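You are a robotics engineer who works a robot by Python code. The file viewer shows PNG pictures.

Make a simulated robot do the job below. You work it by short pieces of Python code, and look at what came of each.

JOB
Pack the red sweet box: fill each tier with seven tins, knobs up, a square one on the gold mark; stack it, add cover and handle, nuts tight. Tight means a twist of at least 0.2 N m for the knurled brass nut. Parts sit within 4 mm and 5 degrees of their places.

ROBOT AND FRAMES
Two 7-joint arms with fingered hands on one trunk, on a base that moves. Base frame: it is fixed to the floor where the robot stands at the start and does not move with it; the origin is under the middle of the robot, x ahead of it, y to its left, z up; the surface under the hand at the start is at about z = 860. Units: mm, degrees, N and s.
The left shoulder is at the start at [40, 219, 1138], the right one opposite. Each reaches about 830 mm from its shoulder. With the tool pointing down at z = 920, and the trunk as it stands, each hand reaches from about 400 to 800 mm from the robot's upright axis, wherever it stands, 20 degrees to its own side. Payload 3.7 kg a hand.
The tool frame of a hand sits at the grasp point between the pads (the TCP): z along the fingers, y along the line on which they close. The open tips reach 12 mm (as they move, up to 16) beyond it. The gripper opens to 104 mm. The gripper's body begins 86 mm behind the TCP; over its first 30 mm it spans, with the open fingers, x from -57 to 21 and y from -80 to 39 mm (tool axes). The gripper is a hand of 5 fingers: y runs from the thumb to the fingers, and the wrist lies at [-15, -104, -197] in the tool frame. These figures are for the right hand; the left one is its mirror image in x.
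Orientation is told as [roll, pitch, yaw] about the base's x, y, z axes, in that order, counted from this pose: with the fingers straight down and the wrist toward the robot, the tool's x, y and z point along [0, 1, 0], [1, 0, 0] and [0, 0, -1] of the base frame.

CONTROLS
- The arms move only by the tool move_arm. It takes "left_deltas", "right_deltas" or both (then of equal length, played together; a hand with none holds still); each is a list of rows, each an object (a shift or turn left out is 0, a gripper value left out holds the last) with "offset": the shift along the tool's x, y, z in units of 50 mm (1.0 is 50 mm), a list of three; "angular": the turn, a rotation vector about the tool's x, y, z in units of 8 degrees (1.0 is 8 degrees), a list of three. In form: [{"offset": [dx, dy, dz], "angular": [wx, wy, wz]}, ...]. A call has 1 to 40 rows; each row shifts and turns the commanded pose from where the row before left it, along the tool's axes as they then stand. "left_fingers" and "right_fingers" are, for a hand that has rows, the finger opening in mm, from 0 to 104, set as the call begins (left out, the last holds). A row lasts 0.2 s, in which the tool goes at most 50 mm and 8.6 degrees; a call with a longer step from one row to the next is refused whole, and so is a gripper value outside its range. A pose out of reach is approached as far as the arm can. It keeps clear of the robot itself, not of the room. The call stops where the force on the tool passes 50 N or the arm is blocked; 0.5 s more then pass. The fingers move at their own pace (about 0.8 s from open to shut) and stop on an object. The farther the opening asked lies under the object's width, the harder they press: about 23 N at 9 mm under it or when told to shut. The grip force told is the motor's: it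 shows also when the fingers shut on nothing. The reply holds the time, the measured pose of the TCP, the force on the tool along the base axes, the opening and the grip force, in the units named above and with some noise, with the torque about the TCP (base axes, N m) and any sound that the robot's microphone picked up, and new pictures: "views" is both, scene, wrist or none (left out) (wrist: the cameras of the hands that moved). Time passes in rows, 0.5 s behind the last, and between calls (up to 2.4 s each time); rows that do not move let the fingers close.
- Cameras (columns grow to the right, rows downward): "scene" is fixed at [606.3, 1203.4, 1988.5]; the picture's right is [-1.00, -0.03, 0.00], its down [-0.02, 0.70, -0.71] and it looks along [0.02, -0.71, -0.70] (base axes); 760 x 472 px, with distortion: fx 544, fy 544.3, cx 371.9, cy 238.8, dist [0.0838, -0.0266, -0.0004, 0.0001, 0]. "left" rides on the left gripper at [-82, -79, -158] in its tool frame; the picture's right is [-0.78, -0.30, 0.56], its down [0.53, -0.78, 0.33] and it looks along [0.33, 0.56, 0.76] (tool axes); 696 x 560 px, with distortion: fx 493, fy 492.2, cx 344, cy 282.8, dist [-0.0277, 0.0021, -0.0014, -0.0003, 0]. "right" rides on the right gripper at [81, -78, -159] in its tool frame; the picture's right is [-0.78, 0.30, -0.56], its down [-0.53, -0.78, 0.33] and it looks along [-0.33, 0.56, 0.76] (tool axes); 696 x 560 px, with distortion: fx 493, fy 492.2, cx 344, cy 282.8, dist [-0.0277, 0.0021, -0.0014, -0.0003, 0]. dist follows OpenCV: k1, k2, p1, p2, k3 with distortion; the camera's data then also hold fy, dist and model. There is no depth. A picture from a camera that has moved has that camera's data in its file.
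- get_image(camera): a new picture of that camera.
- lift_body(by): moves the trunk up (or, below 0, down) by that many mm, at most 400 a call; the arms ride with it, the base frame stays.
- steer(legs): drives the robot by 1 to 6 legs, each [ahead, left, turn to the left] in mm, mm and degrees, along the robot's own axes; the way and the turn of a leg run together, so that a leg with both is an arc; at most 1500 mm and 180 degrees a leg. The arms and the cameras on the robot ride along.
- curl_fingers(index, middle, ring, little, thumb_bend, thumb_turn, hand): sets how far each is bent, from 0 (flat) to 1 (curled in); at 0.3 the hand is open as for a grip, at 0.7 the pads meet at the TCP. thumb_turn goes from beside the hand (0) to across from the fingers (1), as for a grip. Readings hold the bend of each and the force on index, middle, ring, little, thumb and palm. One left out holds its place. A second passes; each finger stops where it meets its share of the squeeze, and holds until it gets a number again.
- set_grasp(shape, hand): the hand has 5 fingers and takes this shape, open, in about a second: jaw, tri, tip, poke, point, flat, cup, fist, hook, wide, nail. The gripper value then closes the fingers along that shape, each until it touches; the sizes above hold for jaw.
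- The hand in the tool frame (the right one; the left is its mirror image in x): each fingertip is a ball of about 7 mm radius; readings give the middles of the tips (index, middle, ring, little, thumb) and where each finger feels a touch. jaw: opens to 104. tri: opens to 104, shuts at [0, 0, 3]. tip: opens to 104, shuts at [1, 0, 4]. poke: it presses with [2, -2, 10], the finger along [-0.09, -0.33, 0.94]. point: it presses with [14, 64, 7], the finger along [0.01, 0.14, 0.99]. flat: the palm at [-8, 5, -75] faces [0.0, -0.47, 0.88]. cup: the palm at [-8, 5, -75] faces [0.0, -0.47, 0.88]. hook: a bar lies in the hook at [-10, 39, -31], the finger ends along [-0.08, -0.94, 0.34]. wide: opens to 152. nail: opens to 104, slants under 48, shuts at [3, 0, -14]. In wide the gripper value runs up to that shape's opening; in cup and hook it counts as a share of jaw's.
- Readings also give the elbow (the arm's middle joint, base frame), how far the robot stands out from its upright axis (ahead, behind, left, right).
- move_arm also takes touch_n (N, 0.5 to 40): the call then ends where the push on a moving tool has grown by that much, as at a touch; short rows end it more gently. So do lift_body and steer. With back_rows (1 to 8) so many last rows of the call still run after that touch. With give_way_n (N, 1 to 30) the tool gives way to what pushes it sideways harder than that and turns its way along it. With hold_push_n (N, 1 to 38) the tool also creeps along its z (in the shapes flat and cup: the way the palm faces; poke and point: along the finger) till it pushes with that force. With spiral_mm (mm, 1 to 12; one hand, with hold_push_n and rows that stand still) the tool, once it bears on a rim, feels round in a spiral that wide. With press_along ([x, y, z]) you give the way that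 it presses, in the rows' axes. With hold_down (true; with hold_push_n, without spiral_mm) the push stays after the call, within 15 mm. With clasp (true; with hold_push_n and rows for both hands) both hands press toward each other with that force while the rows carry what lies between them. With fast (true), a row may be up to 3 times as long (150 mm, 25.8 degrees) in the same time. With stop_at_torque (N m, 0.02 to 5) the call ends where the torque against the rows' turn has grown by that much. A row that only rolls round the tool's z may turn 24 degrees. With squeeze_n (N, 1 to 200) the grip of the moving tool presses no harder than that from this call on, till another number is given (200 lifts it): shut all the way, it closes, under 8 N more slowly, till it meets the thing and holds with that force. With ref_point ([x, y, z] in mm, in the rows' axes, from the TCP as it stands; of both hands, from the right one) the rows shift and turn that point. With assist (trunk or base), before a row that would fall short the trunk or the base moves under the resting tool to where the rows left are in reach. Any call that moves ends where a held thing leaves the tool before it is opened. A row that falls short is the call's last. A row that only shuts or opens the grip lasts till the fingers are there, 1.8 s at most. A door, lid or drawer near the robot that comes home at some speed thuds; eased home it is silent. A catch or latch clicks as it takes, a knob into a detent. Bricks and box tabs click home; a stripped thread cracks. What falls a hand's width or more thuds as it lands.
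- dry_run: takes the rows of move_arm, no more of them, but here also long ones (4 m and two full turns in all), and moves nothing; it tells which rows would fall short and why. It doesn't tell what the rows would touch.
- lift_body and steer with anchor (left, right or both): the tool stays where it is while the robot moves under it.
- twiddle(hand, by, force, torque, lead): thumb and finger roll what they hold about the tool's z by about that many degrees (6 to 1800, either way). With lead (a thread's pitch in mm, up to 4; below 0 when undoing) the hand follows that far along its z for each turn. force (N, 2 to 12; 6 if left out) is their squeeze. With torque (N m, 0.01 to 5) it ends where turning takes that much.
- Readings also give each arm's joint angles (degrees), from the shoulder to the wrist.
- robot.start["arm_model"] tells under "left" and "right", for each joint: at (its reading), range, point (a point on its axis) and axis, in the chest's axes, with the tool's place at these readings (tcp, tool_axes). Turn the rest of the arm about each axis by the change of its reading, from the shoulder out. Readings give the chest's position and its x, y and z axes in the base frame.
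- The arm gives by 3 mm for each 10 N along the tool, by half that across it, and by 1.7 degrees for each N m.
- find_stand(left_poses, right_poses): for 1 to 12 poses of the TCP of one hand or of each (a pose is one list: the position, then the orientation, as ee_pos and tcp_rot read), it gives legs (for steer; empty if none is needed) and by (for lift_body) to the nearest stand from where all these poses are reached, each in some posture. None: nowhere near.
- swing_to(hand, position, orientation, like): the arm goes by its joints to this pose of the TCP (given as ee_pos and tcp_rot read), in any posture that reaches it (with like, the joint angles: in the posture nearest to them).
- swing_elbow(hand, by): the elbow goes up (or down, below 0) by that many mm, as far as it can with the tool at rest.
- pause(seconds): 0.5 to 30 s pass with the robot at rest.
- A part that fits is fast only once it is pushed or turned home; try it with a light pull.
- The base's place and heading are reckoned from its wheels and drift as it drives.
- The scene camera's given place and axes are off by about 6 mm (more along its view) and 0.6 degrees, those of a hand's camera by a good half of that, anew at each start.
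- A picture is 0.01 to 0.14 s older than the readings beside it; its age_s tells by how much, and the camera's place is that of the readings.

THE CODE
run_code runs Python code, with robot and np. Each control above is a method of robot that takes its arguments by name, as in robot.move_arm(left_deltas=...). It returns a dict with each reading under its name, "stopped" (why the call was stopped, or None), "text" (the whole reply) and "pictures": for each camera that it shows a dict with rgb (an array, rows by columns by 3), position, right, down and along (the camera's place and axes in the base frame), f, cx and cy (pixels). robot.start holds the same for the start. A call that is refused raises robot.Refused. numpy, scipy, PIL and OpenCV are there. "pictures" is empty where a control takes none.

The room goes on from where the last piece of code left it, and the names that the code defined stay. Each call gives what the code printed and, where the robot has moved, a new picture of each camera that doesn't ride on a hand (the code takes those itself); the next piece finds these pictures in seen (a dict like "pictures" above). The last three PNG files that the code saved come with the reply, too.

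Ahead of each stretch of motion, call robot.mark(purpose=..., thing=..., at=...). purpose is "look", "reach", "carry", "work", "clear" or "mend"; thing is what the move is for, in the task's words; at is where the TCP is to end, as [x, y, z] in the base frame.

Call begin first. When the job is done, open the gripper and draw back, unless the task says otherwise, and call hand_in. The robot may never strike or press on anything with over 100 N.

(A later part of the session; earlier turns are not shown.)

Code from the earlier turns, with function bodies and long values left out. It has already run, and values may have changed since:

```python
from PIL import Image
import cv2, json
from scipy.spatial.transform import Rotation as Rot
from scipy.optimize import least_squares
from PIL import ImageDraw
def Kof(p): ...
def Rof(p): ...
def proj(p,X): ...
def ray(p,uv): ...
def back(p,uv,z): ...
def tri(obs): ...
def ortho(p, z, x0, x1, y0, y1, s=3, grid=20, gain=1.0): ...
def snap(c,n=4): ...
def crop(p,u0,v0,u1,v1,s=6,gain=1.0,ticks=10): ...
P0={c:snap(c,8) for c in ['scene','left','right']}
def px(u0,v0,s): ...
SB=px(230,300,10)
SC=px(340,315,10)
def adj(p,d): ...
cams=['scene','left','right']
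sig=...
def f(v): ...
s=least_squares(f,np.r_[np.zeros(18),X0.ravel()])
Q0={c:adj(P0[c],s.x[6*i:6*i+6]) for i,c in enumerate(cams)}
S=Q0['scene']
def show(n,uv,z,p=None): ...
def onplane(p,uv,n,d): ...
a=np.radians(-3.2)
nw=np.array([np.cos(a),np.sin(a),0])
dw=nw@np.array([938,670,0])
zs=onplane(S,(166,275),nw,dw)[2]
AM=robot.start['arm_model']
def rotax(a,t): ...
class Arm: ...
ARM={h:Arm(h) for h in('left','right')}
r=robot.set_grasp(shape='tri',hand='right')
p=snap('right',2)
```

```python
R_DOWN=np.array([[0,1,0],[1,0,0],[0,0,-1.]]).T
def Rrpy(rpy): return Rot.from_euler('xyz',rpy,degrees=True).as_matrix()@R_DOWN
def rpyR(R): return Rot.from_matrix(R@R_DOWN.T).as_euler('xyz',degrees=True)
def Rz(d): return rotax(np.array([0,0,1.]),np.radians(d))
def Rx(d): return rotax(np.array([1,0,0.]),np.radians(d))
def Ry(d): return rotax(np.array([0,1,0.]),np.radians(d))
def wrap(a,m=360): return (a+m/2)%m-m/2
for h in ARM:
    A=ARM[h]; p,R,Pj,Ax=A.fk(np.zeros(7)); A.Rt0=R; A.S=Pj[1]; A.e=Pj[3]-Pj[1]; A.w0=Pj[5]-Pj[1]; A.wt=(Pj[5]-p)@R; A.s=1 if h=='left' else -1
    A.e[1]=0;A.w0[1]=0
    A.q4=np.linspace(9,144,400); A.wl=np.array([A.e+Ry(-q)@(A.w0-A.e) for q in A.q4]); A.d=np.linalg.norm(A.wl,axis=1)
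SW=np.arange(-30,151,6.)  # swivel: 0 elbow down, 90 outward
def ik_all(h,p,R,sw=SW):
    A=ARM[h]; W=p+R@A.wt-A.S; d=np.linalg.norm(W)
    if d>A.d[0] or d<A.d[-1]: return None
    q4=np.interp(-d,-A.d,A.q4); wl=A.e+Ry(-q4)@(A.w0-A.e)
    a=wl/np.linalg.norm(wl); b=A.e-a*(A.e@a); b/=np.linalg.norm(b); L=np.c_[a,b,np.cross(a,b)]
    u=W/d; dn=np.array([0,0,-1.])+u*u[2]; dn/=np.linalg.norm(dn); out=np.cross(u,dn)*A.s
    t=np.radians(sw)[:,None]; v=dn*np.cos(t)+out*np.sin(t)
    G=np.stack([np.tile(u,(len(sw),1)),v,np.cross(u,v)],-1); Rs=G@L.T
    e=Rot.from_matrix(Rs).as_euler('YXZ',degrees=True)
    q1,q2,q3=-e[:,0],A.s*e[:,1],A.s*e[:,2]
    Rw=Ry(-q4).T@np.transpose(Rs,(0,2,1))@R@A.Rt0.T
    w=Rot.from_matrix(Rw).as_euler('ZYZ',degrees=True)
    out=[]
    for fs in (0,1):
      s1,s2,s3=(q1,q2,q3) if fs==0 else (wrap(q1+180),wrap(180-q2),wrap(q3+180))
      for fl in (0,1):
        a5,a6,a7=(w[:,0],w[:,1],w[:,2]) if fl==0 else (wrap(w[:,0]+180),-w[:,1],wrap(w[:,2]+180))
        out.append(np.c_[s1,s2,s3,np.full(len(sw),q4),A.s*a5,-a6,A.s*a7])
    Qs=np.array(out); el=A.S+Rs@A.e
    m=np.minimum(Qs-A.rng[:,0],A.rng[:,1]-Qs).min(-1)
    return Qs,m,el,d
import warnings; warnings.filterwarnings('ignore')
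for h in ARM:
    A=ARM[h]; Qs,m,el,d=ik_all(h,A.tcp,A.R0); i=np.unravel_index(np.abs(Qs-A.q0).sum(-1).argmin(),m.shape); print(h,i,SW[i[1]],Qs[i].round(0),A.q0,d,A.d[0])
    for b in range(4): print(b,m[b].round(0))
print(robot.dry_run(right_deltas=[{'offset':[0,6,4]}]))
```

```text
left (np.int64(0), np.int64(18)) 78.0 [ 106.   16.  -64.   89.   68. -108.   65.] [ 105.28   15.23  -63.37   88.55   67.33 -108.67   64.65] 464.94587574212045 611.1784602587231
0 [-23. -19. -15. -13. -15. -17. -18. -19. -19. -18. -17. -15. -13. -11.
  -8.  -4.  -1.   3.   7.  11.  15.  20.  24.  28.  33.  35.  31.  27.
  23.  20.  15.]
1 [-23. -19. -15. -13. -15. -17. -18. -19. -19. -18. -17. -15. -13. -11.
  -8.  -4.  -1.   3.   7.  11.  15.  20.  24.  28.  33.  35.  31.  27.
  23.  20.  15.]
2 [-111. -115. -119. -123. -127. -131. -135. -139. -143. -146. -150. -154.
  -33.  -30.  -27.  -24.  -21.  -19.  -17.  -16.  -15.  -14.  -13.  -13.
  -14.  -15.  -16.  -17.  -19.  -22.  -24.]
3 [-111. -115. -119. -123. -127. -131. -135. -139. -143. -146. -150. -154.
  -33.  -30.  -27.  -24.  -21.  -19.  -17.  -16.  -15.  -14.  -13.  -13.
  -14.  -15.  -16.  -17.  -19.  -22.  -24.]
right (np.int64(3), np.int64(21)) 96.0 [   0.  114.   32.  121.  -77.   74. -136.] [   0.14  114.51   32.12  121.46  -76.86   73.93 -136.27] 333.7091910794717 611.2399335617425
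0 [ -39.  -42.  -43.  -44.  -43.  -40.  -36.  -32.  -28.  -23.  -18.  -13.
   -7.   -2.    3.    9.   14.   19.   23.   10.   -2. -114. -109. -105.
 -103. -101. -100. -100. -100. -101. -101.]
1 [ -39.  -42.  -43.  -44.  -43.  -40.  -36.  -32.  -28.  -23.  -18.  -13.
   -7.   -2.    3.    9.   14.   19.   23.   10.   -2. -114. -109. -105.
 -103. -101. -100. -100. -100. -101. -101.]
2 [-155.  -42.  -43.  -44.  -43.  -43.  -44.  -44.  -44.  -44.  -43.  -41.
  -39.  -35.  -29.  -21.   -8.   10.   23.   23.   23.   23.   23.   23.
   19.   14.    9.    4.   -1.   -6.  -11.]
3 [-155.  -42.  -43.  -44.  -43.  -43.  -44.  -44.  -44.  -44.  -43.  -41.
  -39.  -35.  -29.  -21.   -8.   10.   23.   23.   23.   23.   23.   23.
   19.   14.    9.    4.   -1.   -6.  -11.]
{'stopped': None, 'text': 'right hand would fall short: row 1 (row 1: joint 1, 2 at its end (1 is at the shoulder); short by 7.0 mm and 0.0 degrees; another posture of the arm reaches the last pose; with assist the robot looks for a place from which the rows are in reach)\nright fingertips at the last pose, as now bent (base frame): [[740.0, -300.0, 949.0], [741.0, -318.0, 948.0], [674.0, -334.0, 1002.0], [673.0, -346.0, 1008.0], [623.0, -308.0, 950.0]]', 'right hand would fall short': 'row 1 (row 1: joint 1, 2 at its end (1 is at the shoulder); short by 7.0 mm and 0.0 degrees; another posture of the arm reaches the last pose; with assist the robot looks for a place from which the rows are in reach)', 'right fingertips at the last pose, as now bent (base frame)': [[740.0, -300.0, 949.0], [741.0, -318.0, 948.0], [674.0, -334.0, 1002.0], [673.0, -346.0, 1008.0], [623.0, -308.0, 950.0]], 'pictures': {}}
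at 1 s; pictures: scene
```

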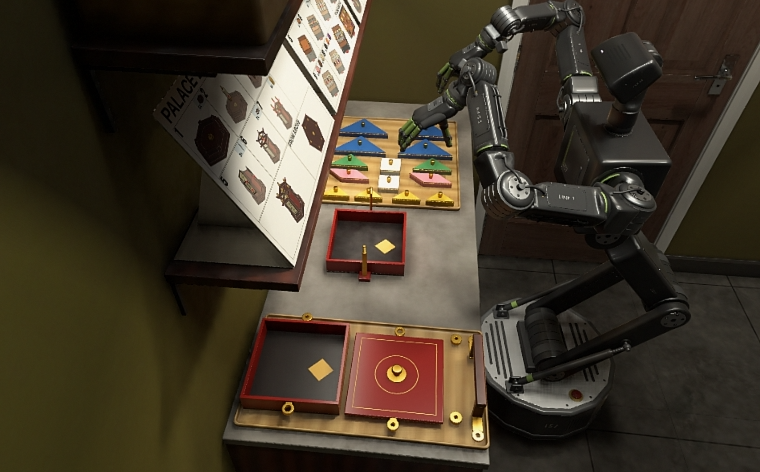

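```python
for yaw in range(-135,136,45):
    r=ik_all('right',np.array([580,-200,-240.]),Rz(yaw)@R_DOWN,np.array([20,50,80.]))
    if r is None: print(yaw,None); continue
    Qs,m,el,d=r
    print(yaw,int(d),[list(Qs[0,i].round(0).astype(int)) for i in range(3)].__repr__().replace('np.int64','').replace('(','').replace(')',''))
```

```text
-135 None
-90 542 [[57, -1, -25, 63, -20, -125, 93], [67, 11, -51, 63, 17, -125, 112], [81, 17, -81, 63, 51, -116, 128]]
-45 466 [[46, 6, -22, 88, -12, -110, 54], [57, 23, -48, 88, 17, -110, 77], [77, 32, -80, 88, 42, -99, 96]]
0 439 [[41, 14, -15, 96, 15, -96, 16], [51, 33, -40, 96, 34, -86, 36], [74, 44, -76, 96, 50, -70, 54]]
45 484 [[46, 18, -10, 83, 46, -94, -29], [54, 36, -37, 83, 67, -77, -18], [75, 46, -74, 83, 87, -57, -13]]
90 565 [[61, 16, -14, 52, 60, -106, -76], [67, 27, -44, 52, 88, -93, -73], [80, 34, -77, 52, 115, -80, -75]]
135 None
at 1 s; pictures: none, as the robot has not moved
```

```python
def bRy(t):
    c,s=np.cos(t),np.sin(t); o=np.zeros(t.shape+(3,3)); o[...,0,0]=c;o[...,0,2]=s;o[...,2,0]=-s;o[...,2,2]=c;o[...,1,1]=1; return o
def score_vec(h,p,R,sws=(15,30,45,60,75,90)):
    # p (N,3), R (N,3,3) in chest frame -> best joint margin on the natural branch
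    A=ARM[h]; W=p+R@A.wt-A.S; d=np.linalg.norm(W,axis=1)
    q4=np.interp(-d,-A.d,A.q4); E=bRy(-np.radians(q4)); wl=A.e+E@(A.w0-A.e)
    a=wl/np.linalg.norm(wl,axis=1,keepdims=True); b=A.e-a*(a@A.e)[:,None]; b/=np.linalg.norm(b,axis=1,keepdims=True); L=np.stack([a,b,np.cross(a,b)],-1)
    u=W/d[:,None]; dn=np.array([0,0,-1.])+u*u[:,2:3]; dn/=np.linalg.norm(dn,axis=1,keepdims=True); out=np.cross(u,dn)*A.s
    best=np.full(len(p),-99.); RT=R@A.Rt0.T
    for sw in sws:
        t=np.radians(sw); v=dn*np.cos(t)+out*np.sin(t); Rs=np.stack([u,v,np.cross(u,v)],-1)@L.transpose(0,2,1)
        q2=A.s*np.degrees(np.arcsin(-Rs[:,1,2])); q1=-np.degrees(np.arctan2(Rs[:,0,2],Rs[:,2,2])); q3=A.s*np.degrees(np.arctan2(Rs[:,1,0],Rs[:,1,1]))
        Rw=(Rs@E).transpose(0,2,1)@RT
        q6=-np.degrees(np.arccos(np.clip(Rw[:,2,2],-1,1))); q5=A.s*np.degrees(np.arctan2(Rw[:,1,2],Rw[:,0,2])); q7=A.s*np.degrees(np.arctan2(Rw[:,2,1],-Rw[:,2,0]))
        Q=np.c_[q1,q2,q3,q4,q5,q6,q7]; m=np.minimum(Q-A.rng[:,0],A.rng[:,1]-Q).min(1)
        best=np.maximum(best,m)
    return np.minimum(np.minimum(best,(611-d)/1.5),(d-230)/2)
GX=np.arange(-100,801,20.);GY=np.arange(-1000,501,20.);GP=np.arange(-180,181,10.)
from scipy.interpolate import RegularGridInterpolator as RGI
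TAB={}
XX,YY,PP=np.meshgrid(GX,GY,GP,indexing='ij'); RR=Rot.from_euler('z',PP.reshape(-1,1),degrees=True).as_matrix()@R_DOWN
import time;t=time.time()
for up in (0,45,90):
    sc=[score_vec('right',np.c_[XX.ravel(),YY.ravel(),np.full(XX.size,z-1138-up)],RR) for z in (899,960)]
    TAB[up]=RGI((GX,GY,GP),np.minimum(*sc).reshape(XX.shape),bounds_error=False,fill_value=-99)
print(time.time()-t)
def sc(h,stand,xy,psi):
    x,y,th,up=stand; q=Rz(-th)[:2,:2]@(np.array(xy[:2])-[x,y]); ps=wrap(psi-th)
    if h=='left': q=q*[1,-1]; ps=-ps
    return TAB[up](np.c_[np.full(len(ps),q[0]),np.full(len(ps),q[1]),ps])
SRC={'Y1':(754,-138),'Y2':(650,-132),'Y3':(531,-125),'Y4':(426,-120),'W1':(587,-191),'W2':(582,-285),'Pf':(719,-230),'Pn':(450,-216),'Gf':(719,-303),'Gn':(441,-288),'Bf1':(689,-395),'Bn1':(461,-384),'Bf2':(683,-506),'Bn2':(455,-495)}
SLOT={'Sq':((-50,0),[45,-45,135,-135],'W'),'M':((-70.7,-70.7),[-45],'G'),'S1':((-79.3,50),[90],'Y'),'S2':((0,-29.3),[180],'Y'),'L1':((0,58.6),[0],'B'),'L2':((58.6,0),[-90],'B'),'P':((25,-75),[0,180],'P')}
PS=np.arange(-180,180,5.)
def okyaw(h,slot,psi,posts):
    k=np.array(SLOT[slot][0]); ok=np.ones(len(psi),bool); c,s_=np.cos(np.radians(psi)),np.sin(np.radians(psi)); sg=1 if h=='right' else -1
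    if posts:
        for py in(-121,121):
            d=np.array([0,py])-k; ty=d[0]*c+d[1]*s_; tx=sg*(-d[0]*s_+d[1]*c)
            ok&=np.hypot(np.maximum(0,np.maximum(tx-24,-52-tx)),np.maximum(0,abs(ty)-55))>15
    for n in [(1,0),(-1,0),(0,1),(0,-1)]:
        gap=100.5-k@n; ny=n[0]*c+n[1]*s_; nx=-n[0]*s_+n[1]*c
        ok&=(np.maximum(-22*ny,20*ny+8.6*abs(nx))+9)<gap
    return ok
def best(h,stand,src,slot,ctr,hd,posts,stand2=None):
    k=np.array(ctr)+Rz(hd)[:2,:2]@SLOT[slot][0]; a=sc(h,stand,SRC[src],PS); b=(-99,0,0)
    for rot in SLOT[slot][1]:
        v=np.minimum(a,sc(h,stand2 or stand,k,PS+rot)); v[~okyaw(h,slot,PS+rot-hd,posts)]=-99
        i=v.argmax()
        if v[i]>b[0]: b=(round(float(v[i])),int(PS[i]),int(wrap(PS[i]+rot)))
    return b
for h in('left','right'): print(h,{s_:[int(x) for x in PS[::3][okyaw(h,s_,PS[::3],True)]] for s_ in ('M','S1','P','L1')})
for st in [(0,0,0,90),(35,0,0,90),(35,0,20,90),(30,-100,0,90),(30,-100,0,45)]:
    print(st)
    for sl in SLOT:
        print('  ',sl,[(h[0],s_,best(h,st,s_,sl,(645,84),-2.2,True)) for s_ in SRC if s_[0]==SLOT[sl][2] for h in('right','left') if best(h,st,s_,sl,(645,84),-2.2,True)[0]>0])
```

```text
4.473206520080566
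left {'M': [-180, -135, -90, -45, -30, 30, 45, 60, 120, 135], 'S1': [-90, -75, -60, 60, 75, 90], 'P': [-15, 0], 'L1': [-180, -165, -150, -135, 135, 150, 165]}
right {'M': [-180, -135, -90, -45, -30, 30, 45, 60, 120, 135], 'S1': [-90, -75, -60, 60, 75, 90], 'P': [-180, 135, 150, 165], 'L1': [-45, -30, -15, 0, 15, 30, 45]}
(0, 0, 0, 90)
   Sq [('r', 'W1', (27, -5, 40)), ('l', 'W1', (4, -40, -85)), ('r', 'W2', (27, -5, 40))]
   M [('r', 'Gf', (9, -5, -50)), ('r', 'Gn', (41, 95, 50)), ('l', 'Gn', (2, -50, -95))]
   S1 [('r', 'Y2', (21, -35, 55)), ('r', 'Y3', (20, -35, 55)), ('l', 'Y3', (15, -35, 55)), ('r', 'Y4', (17, -20, 70)), ('l', 'Y4', (15, -35, 55))]
   S2 [('r', 'Y4', (13, 170, -10)), ('l', 'Y4', (18, -135, 45))]
   L1 []
   L2 []
   P [('l', 'Pn', (11, -25, -25))]
(35, 0, 0, 90)
   Sq [('r', 'W1', (31, 95, 50)), ('l', 'W1', (12, -50, -95)), ('r', 'W2', (31, 85, 40))]
   M [('r', 'Gf', (20, 15, -30)), ('r', 'Gn', (44, 90, 45)), ('l', 'Gn', (3, -50, -95))]
   S1 [('r', 'Y1', (11, 0, 90)), ('r', 'Y2', (25, -35, 55)), ('l', 'Y2', (11, -35, 55)), ('r', 'Y3', (24, -20, 70)), ('l', 'Y3', (11, -35, 55)), ('r', 'Y4', (12, -20, 70)), ('l', 'Y4', (18, -150, -60))]
   S2 [('r', 'Y3', (12, 155, -25)), ('l', 'Y3', (12, -115, 65)), ('r', 'Y4', (18, 165, -15)), ('l', 'Y4', (22, -135, 45))]
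   L1 [('r', 'Bf1', (11, 25, 25)), ('r', 'Bn1', (11, 30, 30)), ('r', 'Bf2', (2, 0, 0)), ('r', 'Bn2', (11, 30, 30))]
   L2 [('r', 'Bn1', (3, 110, 20)), ('r', 'Bn2', (3, 110, 20))]
   P [('l', 'Pn', (11, -25, -25))]
(35, 0, 20, 90)
   Sq [('r', 'W1', (47, 85, 40)), ('r', 'W2', (48, 55, 100))]
   M [('r', 'Gf', (15, 20, -25)), ('r', 'Gn', (28, 100, 55))]
   S1 [('r', 'Y1', (52, -5, 85)), ('r', 'Y2', (41, 5, 95)), ('r', 'Y3', (16, -20, 70)), ('l', 'Y3', (3, -35, 55)), ('r', 'Y4', (3, -150, -60)), ('l', 'Y4', (12, -35, 55))]
   S2 [('r', 'Y1', (12, -70, 110)), ('r', 'Y2', (10, 125, -55)), ('r', 'Y3', (20, 150, -30)), ('r', 'Y4', (25, 160, -20))]
   L1 [('r', 'Bf1', (44, 25, 25)), ('r', 'Bn1', (26, 30, 30)), ('r', 'Bf2', (34, -5, -5)), ('r', 'Bn2', (32, 0, 0))]
   L2 [('r', 'Bf1', (15, 50, -40)), ('r', 'Bn1', (26, 65, -25)), ('r', 'Bn2', (21, 60, -30))]
   P []
(30, -100, 0, 90)
   Sq [('r', 'W1', (11, 5, 50)), ('l', 'W1', (31, -50, -5)), ('r', 'W2', (11, 5, 50)), ('l', 'W2', (13, -50, -95))]
   M [('r', 'Gf', (9, 20, -25)), ('r', 'Gn', (28, 95, 50)), ('l', 'Gn', (22, -50, -95))]
   S1 [('r', 'Y2', (2, -35, 55)), ('l', 'Y2', (16, -35, 55)), ('r', 'Y3', (2, -35, 55)), ('l', 'Y3', (16, -35, 55)), ('r', 'Y4', (2, -35, 55)), ('l', 'Y4', (32, -150, -60))]
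   S2 [('l', 'Y3', (21, -125, 55)), ('r', 'Y4', (6, -160, 20)), ('l', 'Y4', (32, -150, 30))]
   L1 []
   L2 []
   P [('l', 'Pn', (30, -25, -25))]
(30, -100, 0, 45)
   Sq [('r', 'W1', (13, 5, 50)), ('l', 'W1', (32, -50, -95)), ('r', 'W2', (13, 5, 50)), ('l', 'W2', (15, -50, -5))]
   M [('r', 'Gf', (10, 20, -25)), ('r', 'Gn', (29, 95, 50)), ('l', 'Gn', (22, -50, -95))]
   S1 [('r', 'Y2', (5, -35, 55)), ('l', 'Y2', (13, -35, 55)), ('r', 'Y3', (5, -35, 55)), ('l', 'Y3', (13, -35, 55)), ('r', 'Y4', (3, -25, 65)), ('l', 'Y4', (30, -150, -60))]
   S2 [('l', 'Y3', (19, -130, 50)), ('r', 'Y4', (6, -170, 10)), ('l', 'Y4', (30, -150, 30))]
   L1 []
   L2 []
   P [('l', 'Pn', (30, -25, -25))]
at 1 s; pictures: none, as the robot has not moved
```

```python
import itertools
C2=(791.3,499.8);H2=-2.8
res=[]
for y in range(0,301,30):
  for th in range(-80,-9,10):
    for up in (0,45,90):
      st=(45+0.068*y,y,th,up)
      d={sl:max([(best('left',st,s_,sl,C2,H2,False),s_) for s_ in SRC if s_[0]==SLOT[sl][2]]) for sl in SLOT}
      d['P1']=max([(best('left',st,s_,'P',(645,84),-2.2,True),s_) for s_ in ('Pn','Pf')])
      v=sorted(x[0][0] for x in d.values()); res.append((sum(x>=6 for x in v),sum(min(x,15) for x in v if x>0),st,d))
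res.sort(key=lambda r:(-r[0],-r[1]))
for r in res[:6]: print(r)
```

```text
(7, 103, (59.28, 210, -70, 90), {'Sq': ((29, -45, 0), 'W2'), 'M': ((16, -5, -50), 'Gn'), 'S1': ((19, -35, 55), 'Y3'), 'S2': ((32, -180, 0), 'Y4'), 'L1': ((13, -30, -30), 'Bn1'), 'L2': ((-33, -145, 125), 'Bn1'), 'P': ((31, -170, 10), 'Pn'), 'P1': ((29, -25, -25), 'Pf')})
(7, 102, (51.12, 90, -60, 45), {'Sq': ((29, -25, 20), 'W2'), 'M': ((16, 0, -45), 'Gf'), 'S1': ((23, -35, 55), 'Y2'), 'S2': ((32, -160, 20), 'Y4'), 'L1': ((12, 5, 5), 'Bn1'), 'L2': ((-20, -175, 95), 'Bn1'), 'P': ((33, -5, -5), 'Pf'), 'P1': ((23, -25, -25), 'Pf')})
(7, 102, (53.16, 120, -60, 90), {'Sq': ((33, -35, 10), 'W2'), 'M': ((12, -5, -50), 'Gn'), 'S1': ((25, -35, 55), 'Y2'), 'S2': ((36, -170, 10), 'Y4'), 'L1': ((15, 0, 0), 'Bn1'), 'L2': ((-30, -160, 110), 'Bn1'), 'P': ((37, -10, -10), 'Pf'), 'P1': ((27, 0, 0), 'Pf')})
(7, 102, (55.2, 150, -60, 90), {'Sq': ((32, -45, 0), 'W2'), 'M': ((15, -5, -50), 'Gn'), 'S1': ((23, -35, 55), 'Y3'), 'S2': ((35, -180, 0), 'Y4'), 'L1': ((12, -15, -15), 'Bn1'), 'L2': ((-35, -150, 120), 'Bn1'), 'P': ((34, -20, -20), 'Pf'), 'P1': ((29, -15, -15), 'Pf')})
(7, 102, (57.24, 180, -60, 45), {'Sq': ((25, -55, -10), 'W2'), 'M': ((14, -5, -50), 'Gn'), 'S1': ((15, -35, 55), 'Y4'), 'S2': ((28, 175, -5), 'Y4'), 'L1': ((13, -30, -30), 'Bn1'), 'L2': ((-36, -140, 130), 'Bn1'), 'P': ((31, -170, 10), 'Pn'), 'P1': ((27, -25, -25), 'Pf')})
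(7, 101, (51.12, 90, -60, 90), {'Sq': ((33, -25, 20), 'W2'), 'M': ((17, -5, -50), 'Gf'), 'S1': ((29, -35, 55), 'Y2'), 'S2': ((37, -160, 20), 'Y3'), 'L1': ((11, 15, 15), 'Bn1'), 'L2': ((-25, -175, 95), 'Bn1'), 'P': ((38, -170, 10), 'Pn'), 'P1': ((25, -25, -25), 'Pf')})
at 1 s; pictures: none, as the robot has not moved
```

```python
_ok=okyaw
def okyaw(h,slot,psi,posts):
    ok=_ok(h,slot,psi,posts)
    if slot=='S1': ok&=abs(abs(wrap(psi))-90)<=23
    return ok
assign=[]
for ys in itertools.permutations(['Y1','Y2','Y3','Y4']):
  for w in (('W1','W2'),('W2','W1')):
    for g in (('Gf','Gn'),('Gn','Gf')):
      for p in (('Pf','Pn'),('Pn','Pf')):
        for b in itertools.permutations(['Bf1','Bn1','Bf2','Bn2']):
            assign.append(({'S1':ys[0],'S2':ys[1],'Sq':w[0],'M':g[0],'L1':b[0],'L2':b[1]},{'S1':ys[2],'S2':ys[3],'Sq':w[1],'M':g[1],'P':p[0],'P1':p[1],'L1':b[2],'L2':b[3]}))
TA={};TB={}
for y in range(-60,121,30):
  for th in range(10,46,5):
    st=(35+0.068*y,y,th,90); TA[st]={(sl,s_):best('right',st,s_,sl,(645,84),-2.2,True) for sl in SLOT for s_ in SRC if s_[0]==SLOT[sl][2] and sl!='P'}
for y in range(60,211,15):
  for th in range(-80,-44,5):
    st=(40+0.068*y,y,th,90); d={(sl,s_):best('left',st,s_,sl,C2,H2,False) for sl in SLOT for s_ in SRC if s_[0]==SLOT[sl][2] and sl!='L2'}
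    for s_ in('Pn','Pf'): d['P1',s_]=best('left',st,s_,'P',(645,84),-2.2,True)
    for s_ in ('Bf1','Bn1','Bf2','Bn2'):
        v=sc('left',st,SRC[s_],PS); d['L2',s_]=(round(v.max()),int(PS[v.argmax()]),0)
    TB[st]=d
from functools import lru_cache
@lru_cache(None)
def bst(which,items):
    T=TA if which=='A' else TB
    return max(((min(d[k][0] for k in items)+0.02*sum(d[k][0] for k in items),st) for st,d in T.items()))
out=[]
for a,b in assign:
    va,sa=bst('A',tuple(a.items())); vb,sb=bst('B',tuple(b.items())); out.append((min(va,vb)+.2*(va+vb),sa,sb,a,b))
out.sort(key=lambda r:-r[0])
for o in out[:4]:
    print(round(o[0],1),o[1],o[2]); print('  A',{k:TA[o[1]][k] for k in o[3].items()}); print('  B',{k:TB[o[2]][k] for k in o[4].items()})
```

```text
20.5 (30.92, -60, 30, 90) (44.08, 60, -55, 90)
  A {('S1', 'Y1'): (55, 5, 95), ('S2', 'Y4'): (27, 170, -10), ('Sq', 'W1'): (47, 95, 50), ('M', 'Gf'): (31, 65, 20), ('L1', 'Bf2'): (43, 15, 15), ('L2', 'Bf1'): (26, 65, -25)}
  B {('S1', 'Y2'): (28, -25, 65), ('S2', 'Y3'): (37, -155, 25), ('Sq', 'W2'): (36, -110, 25), ('M', 'Gn'): (11, -5, -50), ('P', 'Pn'): (40, -165, 15), ('P1', 'Pf'): (27, 5, 5), ('L1', 'Bn1'): (8, 25, 25), ('L2', 'Bn2'): (13, -65, 0)}
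20.5 (30.92, -60, 30, 90) (44.08, 60, -55, 90)
  A {('S1', 'Y1'): (55, 5, 95), ('S2', 'Y4'): (27, 170, -10), ('Sq', 'W2'): (41, 80, 35), ('M', 'Gf'): (31, 65, 20), ('L1', 'Bf2'): (43, 15, 15), ('L2', 'Bf1'): (26, 65, -25)}
  B {('S1', 'Y2'): (28, -25, 65), ('S2', 'Y3'): (37, -155, 25), ('Sq', 'W1'): (36, -110, 25), ('M', 'Gn'): (11, -5, -50), ('P', 'Pn'): (40, -165, 15), ('P1', 'Pf'): (27, 5, 5), ('L1', 'Bn1'): (8, 25, 25), ('L2', 'Bn2'): (13, -65, 0)}
20.4 (30.92, -60, 30, 90) (44.08, 60, -55, 90)
  A {('S1', 'Y2'): (35, 5, 95), ('S2', 'Y4'): (27, 170, -10), ('Sq', 'W1'): (47, 95, 50), ('M', 'Gf'): (31, 65, 20), ('L1', 'Bf2'): (43, 15, 15), ('L2', 'Bf1'): (26, 65, -25)}
  B {('S1', 'Y1'): (28, -25, 65), ('S2', 'Y3'): (37, -155, 25), ('Sq', 'W2'): (36, -110, 25), ('M', 'Gn'): (11, -5, -50), ('P', 'Pn'): (40, -165, 15), ('P1', 'Pf'): (27, 5, 5), ('L1', 'Bn1'): (8, 25, 25), ('L2', 'Bn2'): (13, -65, 0)}
20.4 (30.92, -60, 30, 90) (44.08, 60, -55, 90)
  A {('S1', 'Y2'): (35, 5, 95), ('S2', 'Y4'): (27, 170, -10), ('Sq', 'W2'): (41, 80, 35), ('M', 'Gf'): (31, 65, 20), ('L1', 'Bf2'): (43, 15, 15), ('L2', 'Bf1'): (26, 65, -25)}
  B {('S1', 'Y1'): (28, -25, 65), ('S2', 'Y3'): (37, -155, 25), ('Sq', 'W1'): (36, -110, 25), ('M', 'Gn'): (11, -5, -50), ('P', 'Pn'): (40, -165, 15), ('P1', 'Pf'): (27, 5, 5), ('L1', 'Bn1'): (8, 25, 25), ('L2', 'Bn2'): (13, -65, 0)}
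at 1 s; pictures: none, as the robot has not moved
```

```python
from scipy.ndimage import map_coordinates, gaussian_filter1d
def tri_poly(r):  # right isosceles, incentre at origin, apex to -y, ccw
    h=r*(1+2**.5); return np.array([[h,r],[-h,r],[0,-r*2**.5]])
def inset(P,g):
    n=len(P); out=[]
    for i in range(n):
        a,b,c=P[i-1],P[i],P[(i+1)%n]; e1=(b-a)/np.linalg.norm(b-a); e2=(c-b)/np.linalg.norm(c-b)
        n1=np.array([-e1[1],e1[0]]); n2=np.array([-e2[1],e2[0]]); out.append(b+g*(n1+n2)/(1+n1@n2))
    return np.array(out)
def poly(t,Sz=200.,g=2.):
    k=Sz/200
    P={'B':tri_poly(41.421*k),'G':tri_poly(29.289*k),'Y':tri_poly(20.711*k),'W':35.355*k*np.array([[1,1],[-1,1],[-1,-1],[1,-1.]]),'P':k*np.array([[25,25],[-75,25],[-25,-25],[75,-25.]])}[t]
    return inset(P,g)
def place(P,pose,z):
    return np.c_[P[:,:2]@Rz(pose[2])[:2,:2].T+pose[:2],np.full(len(P),float(z))]
def samp(img,uv):
    return np.stack([map_coordinates(img[...,c],[uv[...,1],uv[...,0]],order=1,mode='nearest') for c in range(3)],-1)
def find_edges(p,A,B,Xin,step=4.,win=4.,trim=5.,test=None,minc=6,first=True,mask=None):
    """edge A-B (3D); Xin: 3D point on the inner side. returns list of (t, uv)"""
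    img=p.setdefault('_f',None)
    if img is None: img=p['_f']=cv2.GaussianBlur(p['rgb'].astype(np.float32),(0,0),0.6)
    L=np.linalg.norm(B-A)
    if L<2*trim+1: return np.zeros(0),np.zeros((0,2))
    ts=np.linspace(trim/L,1-trim/L,max(2,int((L-2*trim)/step)+1)); X=A+ts[:,None]*(B-A)
    uv=proj(p,X); d=proj(p,X+(B-A)/L)-uv; d/=np.linalg.norm(d,axis=1,keepdims=True)+1e-9; n=np.c_[-d[:,1],d[:,0]]
    e=(B-A)/L; vin=(Xin-A)-e*((Xin-A)@e); vin/=np.linalg.norm(vin)
    n*=-np.sign(((proj(p,X+vin)-uv)*n).sum(1))[:,None]
    o=np.arange(-win-2,win+2.01,.25); H,W=img.shape[:2]
    T=[];U=[]
    for t,u,nn,dd in zip(ts,uv,n,d):
        if not(4<u[0]<W-5 and 4<u[1]<H-5): continue
        if mask is not None and mask[int(u[1]),int(u[0])]: continue
        pr=np.mean([samp(img,u+o[:,None]*nn+k*dd) for k in(-1.5,-.5,.5,1.5)],0)
        g=np.linalg.norm(gaussian_filter1d(pr,2,axis=0,order=1,mode='nearest'),axis=1)*4
        idx=[i for i in range(8,len(o)-8) if g[i]>=g[i-1] and g[i]>g[i+1] and g[i]>minc]
        if test is not None: idx=[i for i in idx if test(pr[max(0,i-10)],pr[min(len(o)-1,i+10)])]
        if not idx: continue
        gm=max(g[i] for i in idx); i=[i for i in idx if g[i]>(0.45 if first else .999)*gm][0]
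        fr=0.5*(g[i-1]-g[i+1])/(g[i-1]-2*g[i]+g[i+1]); T.append(t); U.append(u+(o[i]+.25*fr)*nn)
    return np.array(T),np.array(U).reshape(-1,2)
def hsv(c): return cv2.cvtColor(np.float32(c).reshape(1,1,3)/255,cv2.COLOR_RGB2HSV)[0,0]
def iscol(t):
    def f(c,o=None):
        h,s,v=hsv(c)
        return {'B':195<h<245 and s>.2,'G':85<h<165 and s>.2 and v>.18,'Y':40<h<56 and s>.45 and v>.45,'W':s<.25 and v>.55,'P':(h>335 or h<10) and .15<s<.62 and v>.45,'R':(h>340 or h<16) and s>.2,'A':28<h<58 and s>.3 and v>.4}[t]
    return f
def edge_res(p,A,B,T,U):
    X=A+T[:,None]*(B-A); u=proj(p,X); d=proj(p,X+(B-A)/np.linalg.norm(B-A))-u; d/=np.linalg.norm(d,axis=1,keepdims=True)
    return (U-u)[:,0]*-d[:,1]+(U-u)[:,1]*d[:,0]
def fit_tin(p,t,pose,z=884,g=2.,wins=(7,4,3),freeg=True,mask=None):
    x=np.r_[pose,g]
    for w in wins:
        V=place(poly(t,200,x[3]),x[:3],z); n=len(V); M=[find_edges(p,V[i],V[(i+1)%n],V.mean(0),win=w,test=iscol(t),mask=mask) for i in range(n)]
        def f(v):
            V=place(poly(t,200,v[3]),v[:3],z); return np.concatenate([edge_res(p,V[i],V[(i+1)%n],*M[i]) for i in range(n) if len(M[i][0])]+[[(v[3]-g)*(0.3 if freeg else 30)],(v[:3]-pose)*.02])
        s=least_squares(f,x,loss='soft_l1',f_scale=.3); x=s.x
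    return x,[len(m[0]) for m in M],np.median(abs(s.fun))
KN={'Y1':(753.8,-137.6),'Y2':(649.6,-132.1),'Y3':(530.9,-125.4),'Pf':(718.6,-230.1),'Gf':(719.4,-302.7),'W1':(587.2,-191.3),'W2':(581.8,-285.3),'Pn':(450.5,-215.9),'Gn':(441.4,-288.5),'Bn1':(461.4,-383.6),'Bf1':(688.9,-395.2)}
for k,xy in KN.items():
    x,n,e=fit_tin(Q0['right'],k[0],np.r_[xy,-3.]); print(k,x.round(2),(x[:2]-xy).round(1),n,round(e,2))
for k in ('Y1','Y2','Y3','Pf'):
    x,n,e=fit_tin(Q0['left'],k[0],np.r_[KN[k],-3.]); print('L',k,x.round(2),(x[:2]-KN[k]).round(1),n,round(e,2))
```

```text
Y1 [ 756.2  -137.92   -3.35    2.28] [ 2.4 -0.3] [20, 14, 14] 0.07
Y2 [ 651.51 -131.93   -3.3     2.39] [1.9 0.2] [20, 14, 14] 0.06
Y3 [ 532.12 -125.13   -3.3     2.3 ] [1.2 0.3] [16, 12, 14] 0.09
Pf [ 721.47 -231.1    -3.01    2.36] [ 2.9 -1. ] [21, 14, 21, 14] 0.06
Gf [ 722.78 -304.29   -3.18    2.35] [ 3.4 -1.6] [30, 21, 21] 0.05
W1 [ 588.61 -191.58   -3.19    2.23] [ 1.4 -0.3] [15, 15, 15, 15] 0.04
W2 [ 583.53 -286.53   -3.12    2.15] [ 1.7 -1.2] [15, 15, 15, 15] 0.06
Pn [ 451.36 -215.43   -3.52    2.2 ] [0.9 0.5] [16, 14, 6, 14] 0.08
Gn [ 442.71 -288.76   -3.1     2.5 ] [ 1.3 -0.3] [30, 21, 21] 0.06
Bn1 [ 462.87 -385.54   -3.11    2.04] [ 1.5 -1.9] [45, 32, 32] 0.08
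Bf1 [ 692.74 -397.87   -3.1     2.28] [ 3.8 -2.7] [44, 16, 24] 0.05
L Y1 [ 755.88 -137.85   -3.26    2.14] [ 2.1 -0.2] [20, 14, 13] 0.06
L Y2 [ 651.04 -131.92   -3.35    2.19] [1.4 0.2] [20, 14, 14] 0.06
L Y3 [ 532.44 -124.31   -3.15    1.98] [1.5 1.1] [20, 0, 10] 0.07
L Pf [ 720.3  -230.65   -3.19    2.29] [ 1.7 -0.5] [21, 5, 17, 14] 0.09
at 1 s; pictures: none, as the robot has not moved
```

```python
D=dict(g=2.1,zT=885.,hi=100.5,ho=106.5,zr1=910.,zf1=868.5,gr=30.,zb2=864.,hT=20.)
DS=dict(g=.5,zT=4,hi=2,ho=2,zr1=4,zf1=4,gr=2,zb2=2,hT=2)
OBJ={}  # name -> dict(type, pose, where)
for k in KN: OBJ[k]=dict(t=k[0],pose=fit_tin(Q0['right'],k[0],np.r_[KN[k],-3.],z=885)[0][:3],on='tray')
for k,xy in dict(Y4=(427,-119.5),Bf2=(685,-508),Bn2=(456,-496)).items(): OBJ[k]=dict(t=k[0],pose=np.r_[xy,-3.15],on='tray')
OBJ['box']=dict(t='box',pose=np.array([645,84,-2.2]),on='table'); OBJ['tier']=dict(t='box',pose=np.array([791.3,499.8,-2.8]),on='tray2')
def ztop(on,D): return {'tray':D['zT'],'box':D['zf1']+D['hT'],'tier':D['zf1']+D['zb2']-860+D['hT']}[on]
SQ=np.array([[1,1],[-1,1],[-1,-1],[1,-1.]])
def edges(o,pose,D):
    """array (n,3,3): A,B,inner point"""
    if o['t']=='box':
        dz={'table':0,'tray2':D['zb2']-860,'box':D['zr1']-860}[o['on']]; E=[]
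        for hw,z,hin in ((D['ho'],D['zr1'],0),(D['hi'],D['zr1'],150),(D['hi'],D['zf1'],None),(D['ho'],860,None)):
            V=place(SQ*hw,pose,z+dz)
            for i in range(4):
                a,b=V[i],V[(i+1)%4]; m=(a+b)/2; c=V.mean(0)
                E.append([a,b,m+[0,0,5] if hin is None else (c if hin==0 else 2*m-c)])
        V=place(np.array([[1,0],[0,1],[-1,0],[0,-1.]])*D['gr']+[-50,0],pose,D['zf1']+dz)
        E+=[[V[i],V[(i+1)%4],V.mean(0)] for i in range(4)]
        return np.array(E)
    V=place(poly(o['t'],200,D['g']),pose,ztop(o['on'],D)); n=len(V)
    return np.array([[V[i],V[(i+1)%n],V.mean(0)] for i in range(n)])
CAL={c:s.x[6*i:6*i+6].copy() for i,c in enumerate(cams)}
ST={0:np.zeros(3)}; STP={}  # reported frame -> world: shift and turn about the stand's place
STC={0:np.zeros(2)}
def toW(X,st,T=None):
    T=ST[st] if T is None else T; c=np.r_[STC[st],0]; return (np.asarray(X,float)-c)@Rz(T[2]).T+c+[T[0],T[1],0]
def fromW(X,st):
    T=ST[st]; c=np.r_[STC[st],0]; return (np.asarray(X,float)-c-[T[0],T[1],0])@Rz(T[2])+c
def camW(im,cal=None,T=None):
    q=adj(im['p'],CAL[im['c']] if cal is None else cal)
    if im['c']!='scene':
        T=ST[im['st']] if T is None else T; q['position']=toW(q['position'],im['st'],T); R=Rz(T[2])
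        for k in('right','down','along'): q[k]=R@q[k]
    return q
def redtest(c,o):
    h,s_,v=hsv(c); h2,s2,v2=hsv(o)
    return (h>340 or h<16) and s_>.25 and not((h2>340 or h2<14) and s2>.4)
def measure(im,names,win=4,floor=True):
    q=camW(im); im.setdefault('m',{}); cp=q['position']
    for k in names:
        o=OBJ[k]; E=edges(o,o['pose'],D); ms=[]
        for j,(A,B,I) in enumerate(E):
            test=iscol(o['t']) if o['t']!='box' else (redtest if j<16 else iscol('A'))
            if o['t']=='box' and j<16:
                m=(A+B)/2; nout=m-np.r_[o['pose'][:2],m[2]]; nout/=np.linalg.norm(nout); v=cp-m; facing=v@nout/np.linalg.norm(v)
                if not [facing<-.03,facing>.03,facing<-.1 and floor,facing>.1][j//4]: continue
            if o['t']=='box' and j>=16 and not floor: continue
            T,U=find_edges(q,A,B,I,step=4 if im['c']!='scene' else 6,win=win,test=test,minc=5 if o['t']!='box' else 3,first=o['t']!='box',mask=im.get('mask'),trim=5 if j>=16 or o['t']!='box' else 8)
            im['p']['_f']=q.get('_f')
            if len(T)<5: continue
            r=edge_res(q,A,B,T,U); bestn=None
            for a in range(0,len(T),max(1,len(T)//8)):
                for b in range(len(T)-1,a+2,-max(1,len(T)//8)):
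                    ok=abs(r-(r[a]+(r[b]-r[a])*(T-T[a])/(T[b]-T[a])))<.4
                    if bestn is None or ok.sum()>bestn.sum(): bestn=ok
            if bestn is None or bestn.sum()<5: continue
            T,r=T[bestn],r[bestn]; c=np.polyfit(T,r,1); Lg=np.linalg.norm(B-A)
            if abs(c[0])/Lg>0.25: continue
            for t in (T.mean()-T.std(),T.mean()+T.std()):
                X=A+t*(B-A); u=proj(q,X); d=proj(q,X+(B-A)/Lg)-u; d/=np.linalg.norm(d)
                ms.append([j,t,*(u+np.polyval(c,t)*np.array([-d[1],d[0]])),min(1,(len(T)/15)**.5)])
        if ms: im['m'][k]=np.array(ms)
        else: im['m'].pop(k,None)
def resid(q,E,m):
    j=m[:,0].astype(int); A,B=E[j,0],E[j,1]; X=A+m[:,1:2]*(B-A); uu=proj(q,np.array([X,X+(B-A)*.01])); d=uu[1]-uu[0]; d/=np.linalg.norm(d,axis=1,keepdims=True)+1e-9
    e=m[:,2:4]-uu[0]; return -e[:,0]*d[:,1]+e[:,1]*d[:,0]
IMS=[dict(c=c,p=P0[c],st=0) for c in cams]
for o in OBJ.values(): o['p0']=o['pose'].copy()
def bundle(ims=None,free=None,verbose=True):
    ims=[im for im in (IMS if ims is None else ims) if im.get('m')]
    blocks=[('cal',c) for c in CAL]+[('st',k) for k in ST if k]+[('D',k) for k in D]+[('o',k) for k in OBJ if any(k in im['m'] for im in ims)]+[('n',i) for i,im in enumerate(ims) if im['c']!='scene']
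    if free is not None: blocks=[b for b in blocks if free(b)]
    def get(b): return {'cal':lambda:CAL[b[1]],'st':lambda:ST[b[1]],'D':lambda:np.array([D[b[1]]]),'o':lambda:OBJ[b[1]]['pose'],'n':lambda:ims[b[1]].get('n',np.zeros(6))}[b[0]]().astype(float).copy()
    def put(b,v):
        if b[0]=='cal': CAL[b[1]]=v
        elif b[0]=='st': ST[b[1]]=v
        elif b[0]=='D': D[b[1]]=float(v[0])
        elif b[0]=='o': OBJ[b[1]]['pose']=v
        else: ims[b[1]]['n']=v
    def prior(b):
        if b[0]=='cal': return np.zeros(6),sig[b[1]]
        if b[0]=='st': return STP.get(b[1],np.zeros(3)),np.array([15,15,2.])
        if b[0]=='D': return np.array([D0[b[1]]]),np.array([DS[b[1]]])
        if b[0]=='o': return OBJ[b[1]]['p0'],np.array([10,10,5.])
        return np.zeros(6),np.array([.25,.25,.25,.05,.05,.05])
    cache={}
    def Eof(k):
        if k not in cache: cache[k]=edges(OBJ[k],OBJ[k]['pose'],D)
        return cache[k]
    def rim(im,only=None):
        q=camW(im,CAL[im['c']]+im.get('n',0)); return {k:resid(q,Eof(k),m) for k,m in im['m'].items() if only in(None,k)}
    off=np.cumsum([0]+[len(get(b)) for b in blocks]); rows={};n=0
    for i,im in enumerate(ims):
        for k,m in im['m'].items(): rows[i,k]=slice(n,n+len(m)); n+=len(m)
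    w0=np.concatenate([m[:,4]/(.35 if im['c']!='scene' else .3)*(0.6 if OBJ[k]['t']=='box' else 1) for im in ims for k,m in im['m'].items()])
    for it in range(3):
        cache.clear(); r=np.concatenate([v for im in ims for v in rim(im).values()]); J=np.zeros((n,off[-1]))
        for bi,b in enumerate(blocks):
            v=get(b); aff=[i for i,im in enumerate(ims) if (b[0]=='cal' and im['c']==b[1]) or (b[0]=='st' and im['st']==b[1] and im['c']!='scene') or b[0]=='D' or (b[0]=='o' and b[1] in im['m']) or (b[0]=='n' and b[1]==i)]
            for a in range(len(v)):
                u=v.copy(); u[a]+=.01; put(b,u)
                if b[0]=='D': cache.clear()
                if b[0]=='o': cache.pop(b[1],None)
                for i in aff:
                    for k,x in rim(ims[i],b[1] if b[0]=='o' else None).items(): J[rows[i,k],off[bi]+a]=(x-r[rows[i,k]])/.01
            put(b,v)
            if b[0]=='D': cache.clear()
            if b[0]=='o': cache.pop(b[1],None)
        x=np.concatenate([get(b) for b in blocks]); x0=np.concatenate([prior(b)[0] for b in blocks]); ps=np.concatenate([prior(b)[1] for b in blocks]); dx=np.zeros(len(x))
        for k_ in range(12):
            w=w0/np.sqrt(1+((r+J@dx)*w0/1.5)**2) if (k_ or it) else w0
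            H=(J*w[:,None]**2).T@J+np.diag(1/ps**2); dx=-np.linalg.solve(H,J.T@(w*w*r)+(x-x0)/ps**2)
        for bi,b in enumerate(blocks): put(b,(x+dx)[off[bi]:off[bi+1]])
        if abs(dx).max()<.3: break
    sd=np.sqrt(np.diag(np.linalg.inv(H))); global SD; SD={b:sd[off[i]:off[i+1]] for i,b in enumerate(blocks)}
    r=r+J@dx
    if verbose:
        print('n',n,'med',np.median(abs(r)).round(2),'>1px',(abs(r)>1).sum())
        for b in blocks:
            if b[0] in('cal','st') and not(b[1]=='scene'): print(b,get(b).round(2),SD[b].round(2))
        print({k:round(v,2) for k,v in D.items()})
def overlay(im,names=None,s=2,box=None,gain=1.3,extra=()):
    q=camW(im,CAL[im['c']]+im.get('n',0)); H,W=q['rgb'].shape[:2]; u0,v0,u1,v1=box or (0,0,W,H); I=crop(q,u0,v0,u1,v1,s,gain,ticks=50); d=ImageDraw.Draw(I,'RGBA'); f=lambda u:tuple((np.array(u)-[u0,v0]+.5)*s)
    for k in (names if names is not None else im.get('m',{})):
        for A,B,_ in edges(OBJ[k],OBJ[k]['pose'],D):
            u=proj(q,np.linspace(A,B,6))
            if u.min()>-5000: d.line([f(x) for x in u],fill=(0,255,255,130))
        for m in im.get('m',{}).get(k,[]): x,y=f(m[2:4]); d.ellipse([x-2,y-2,x+2,y+2],fill=(255,0,255,255))
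    for V in extra:
        u=proj(q,V); d.line([f(x) for x in u],fill=(255,255,255,200))
    return I
D0=dict(D)
TINS=[k for k in OBJ if OBJ[k]['t']!='box']
for w in (3,2):
    measure(IMS[0],TINS+['box','tier'],win=w*.7); measure(IMS[1],TINS+['box'],win=w+1); measure(IMS[2],TINS,win=w+1); bundle()
for k in OBJ: print(k,OBJ[k]['pose'].round(1))
overlay(IMS[1],box=(280,0,696,500),s=3).save('l.png'); overlay(IMS[0],box=(220,100,480,440),s=4).save('s.png')
```

```text
n 256 med 0.12 >1px 13
('cal', 'left') [-1.77 -0.04 -2.79 -0.08 -0.03  0.07] [1.6  1.54 1.67 0.14 0.15 0.14]
('cal', 'right') [ 0.64  0.78  4.48  0.05  0.04 -0.19] [1.59 1.55 1.64 0.12 0.13 0.13]
{'g': 2.33, 'zT': 884.89, 'hi': 100.69, 'ho': 107.06, 'zr1': 908.52, 'zf1': 866.84, 'gr': 30.3, 'zb2': 864.19, 'hT': 20.0}
n 260 med 0.11 >1px 8
('cal', 'left') [-1.85 -0.03 -2.85 -0.08 -0.03  0.07] [1.59 1.54 1.66 0.14 0.15 0.14]
('cal', 'right') [ 0.67  0.66  4.24  0.07  0.03 -0.18] [1.59 1.55 1.64 0.12 0.13 0.13]
{'g': 2.32, 'zT': 884.85, 'hi': 100.72, 'ho': 107.09, 'zr1': 908.51, 'zf1': 866.76, 'gr': 30.31, 'zb2': 864.18, 'hT': 20.0}
Y1 [ 755.4 -138.3   -3.4]
Y2 [ 650.9 -132.2   -3.4]
Y3 [ 531.9 -125.1   -3.5]
Pf [ 720.1 -231.1   -3.2]
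Gf [ 721.5 -304.1   -3.1]
W1 [ 588.  -191.6   -3.3]
W2 [ 582.6 -286.3   -3.3]
Pn [ 450.9 -215.    -3.6]
Gn [ 442.3 -288.2   -3. ]
Bn1 [ 462.  -384.7   -3.2]
Bf1 [ 691.2 -397.3   -3.2]
Y4 [ 427.  -120.    -2.9]
Bf2 [ 684.7 -512.4   -3.3]
Bn2 [ 455.4 -499.8   -3.1]
box [646.3  84.6  -2.4]
tier [793.8 501.   -3.1]
at 1 s; pictures: l.png, s.png
```

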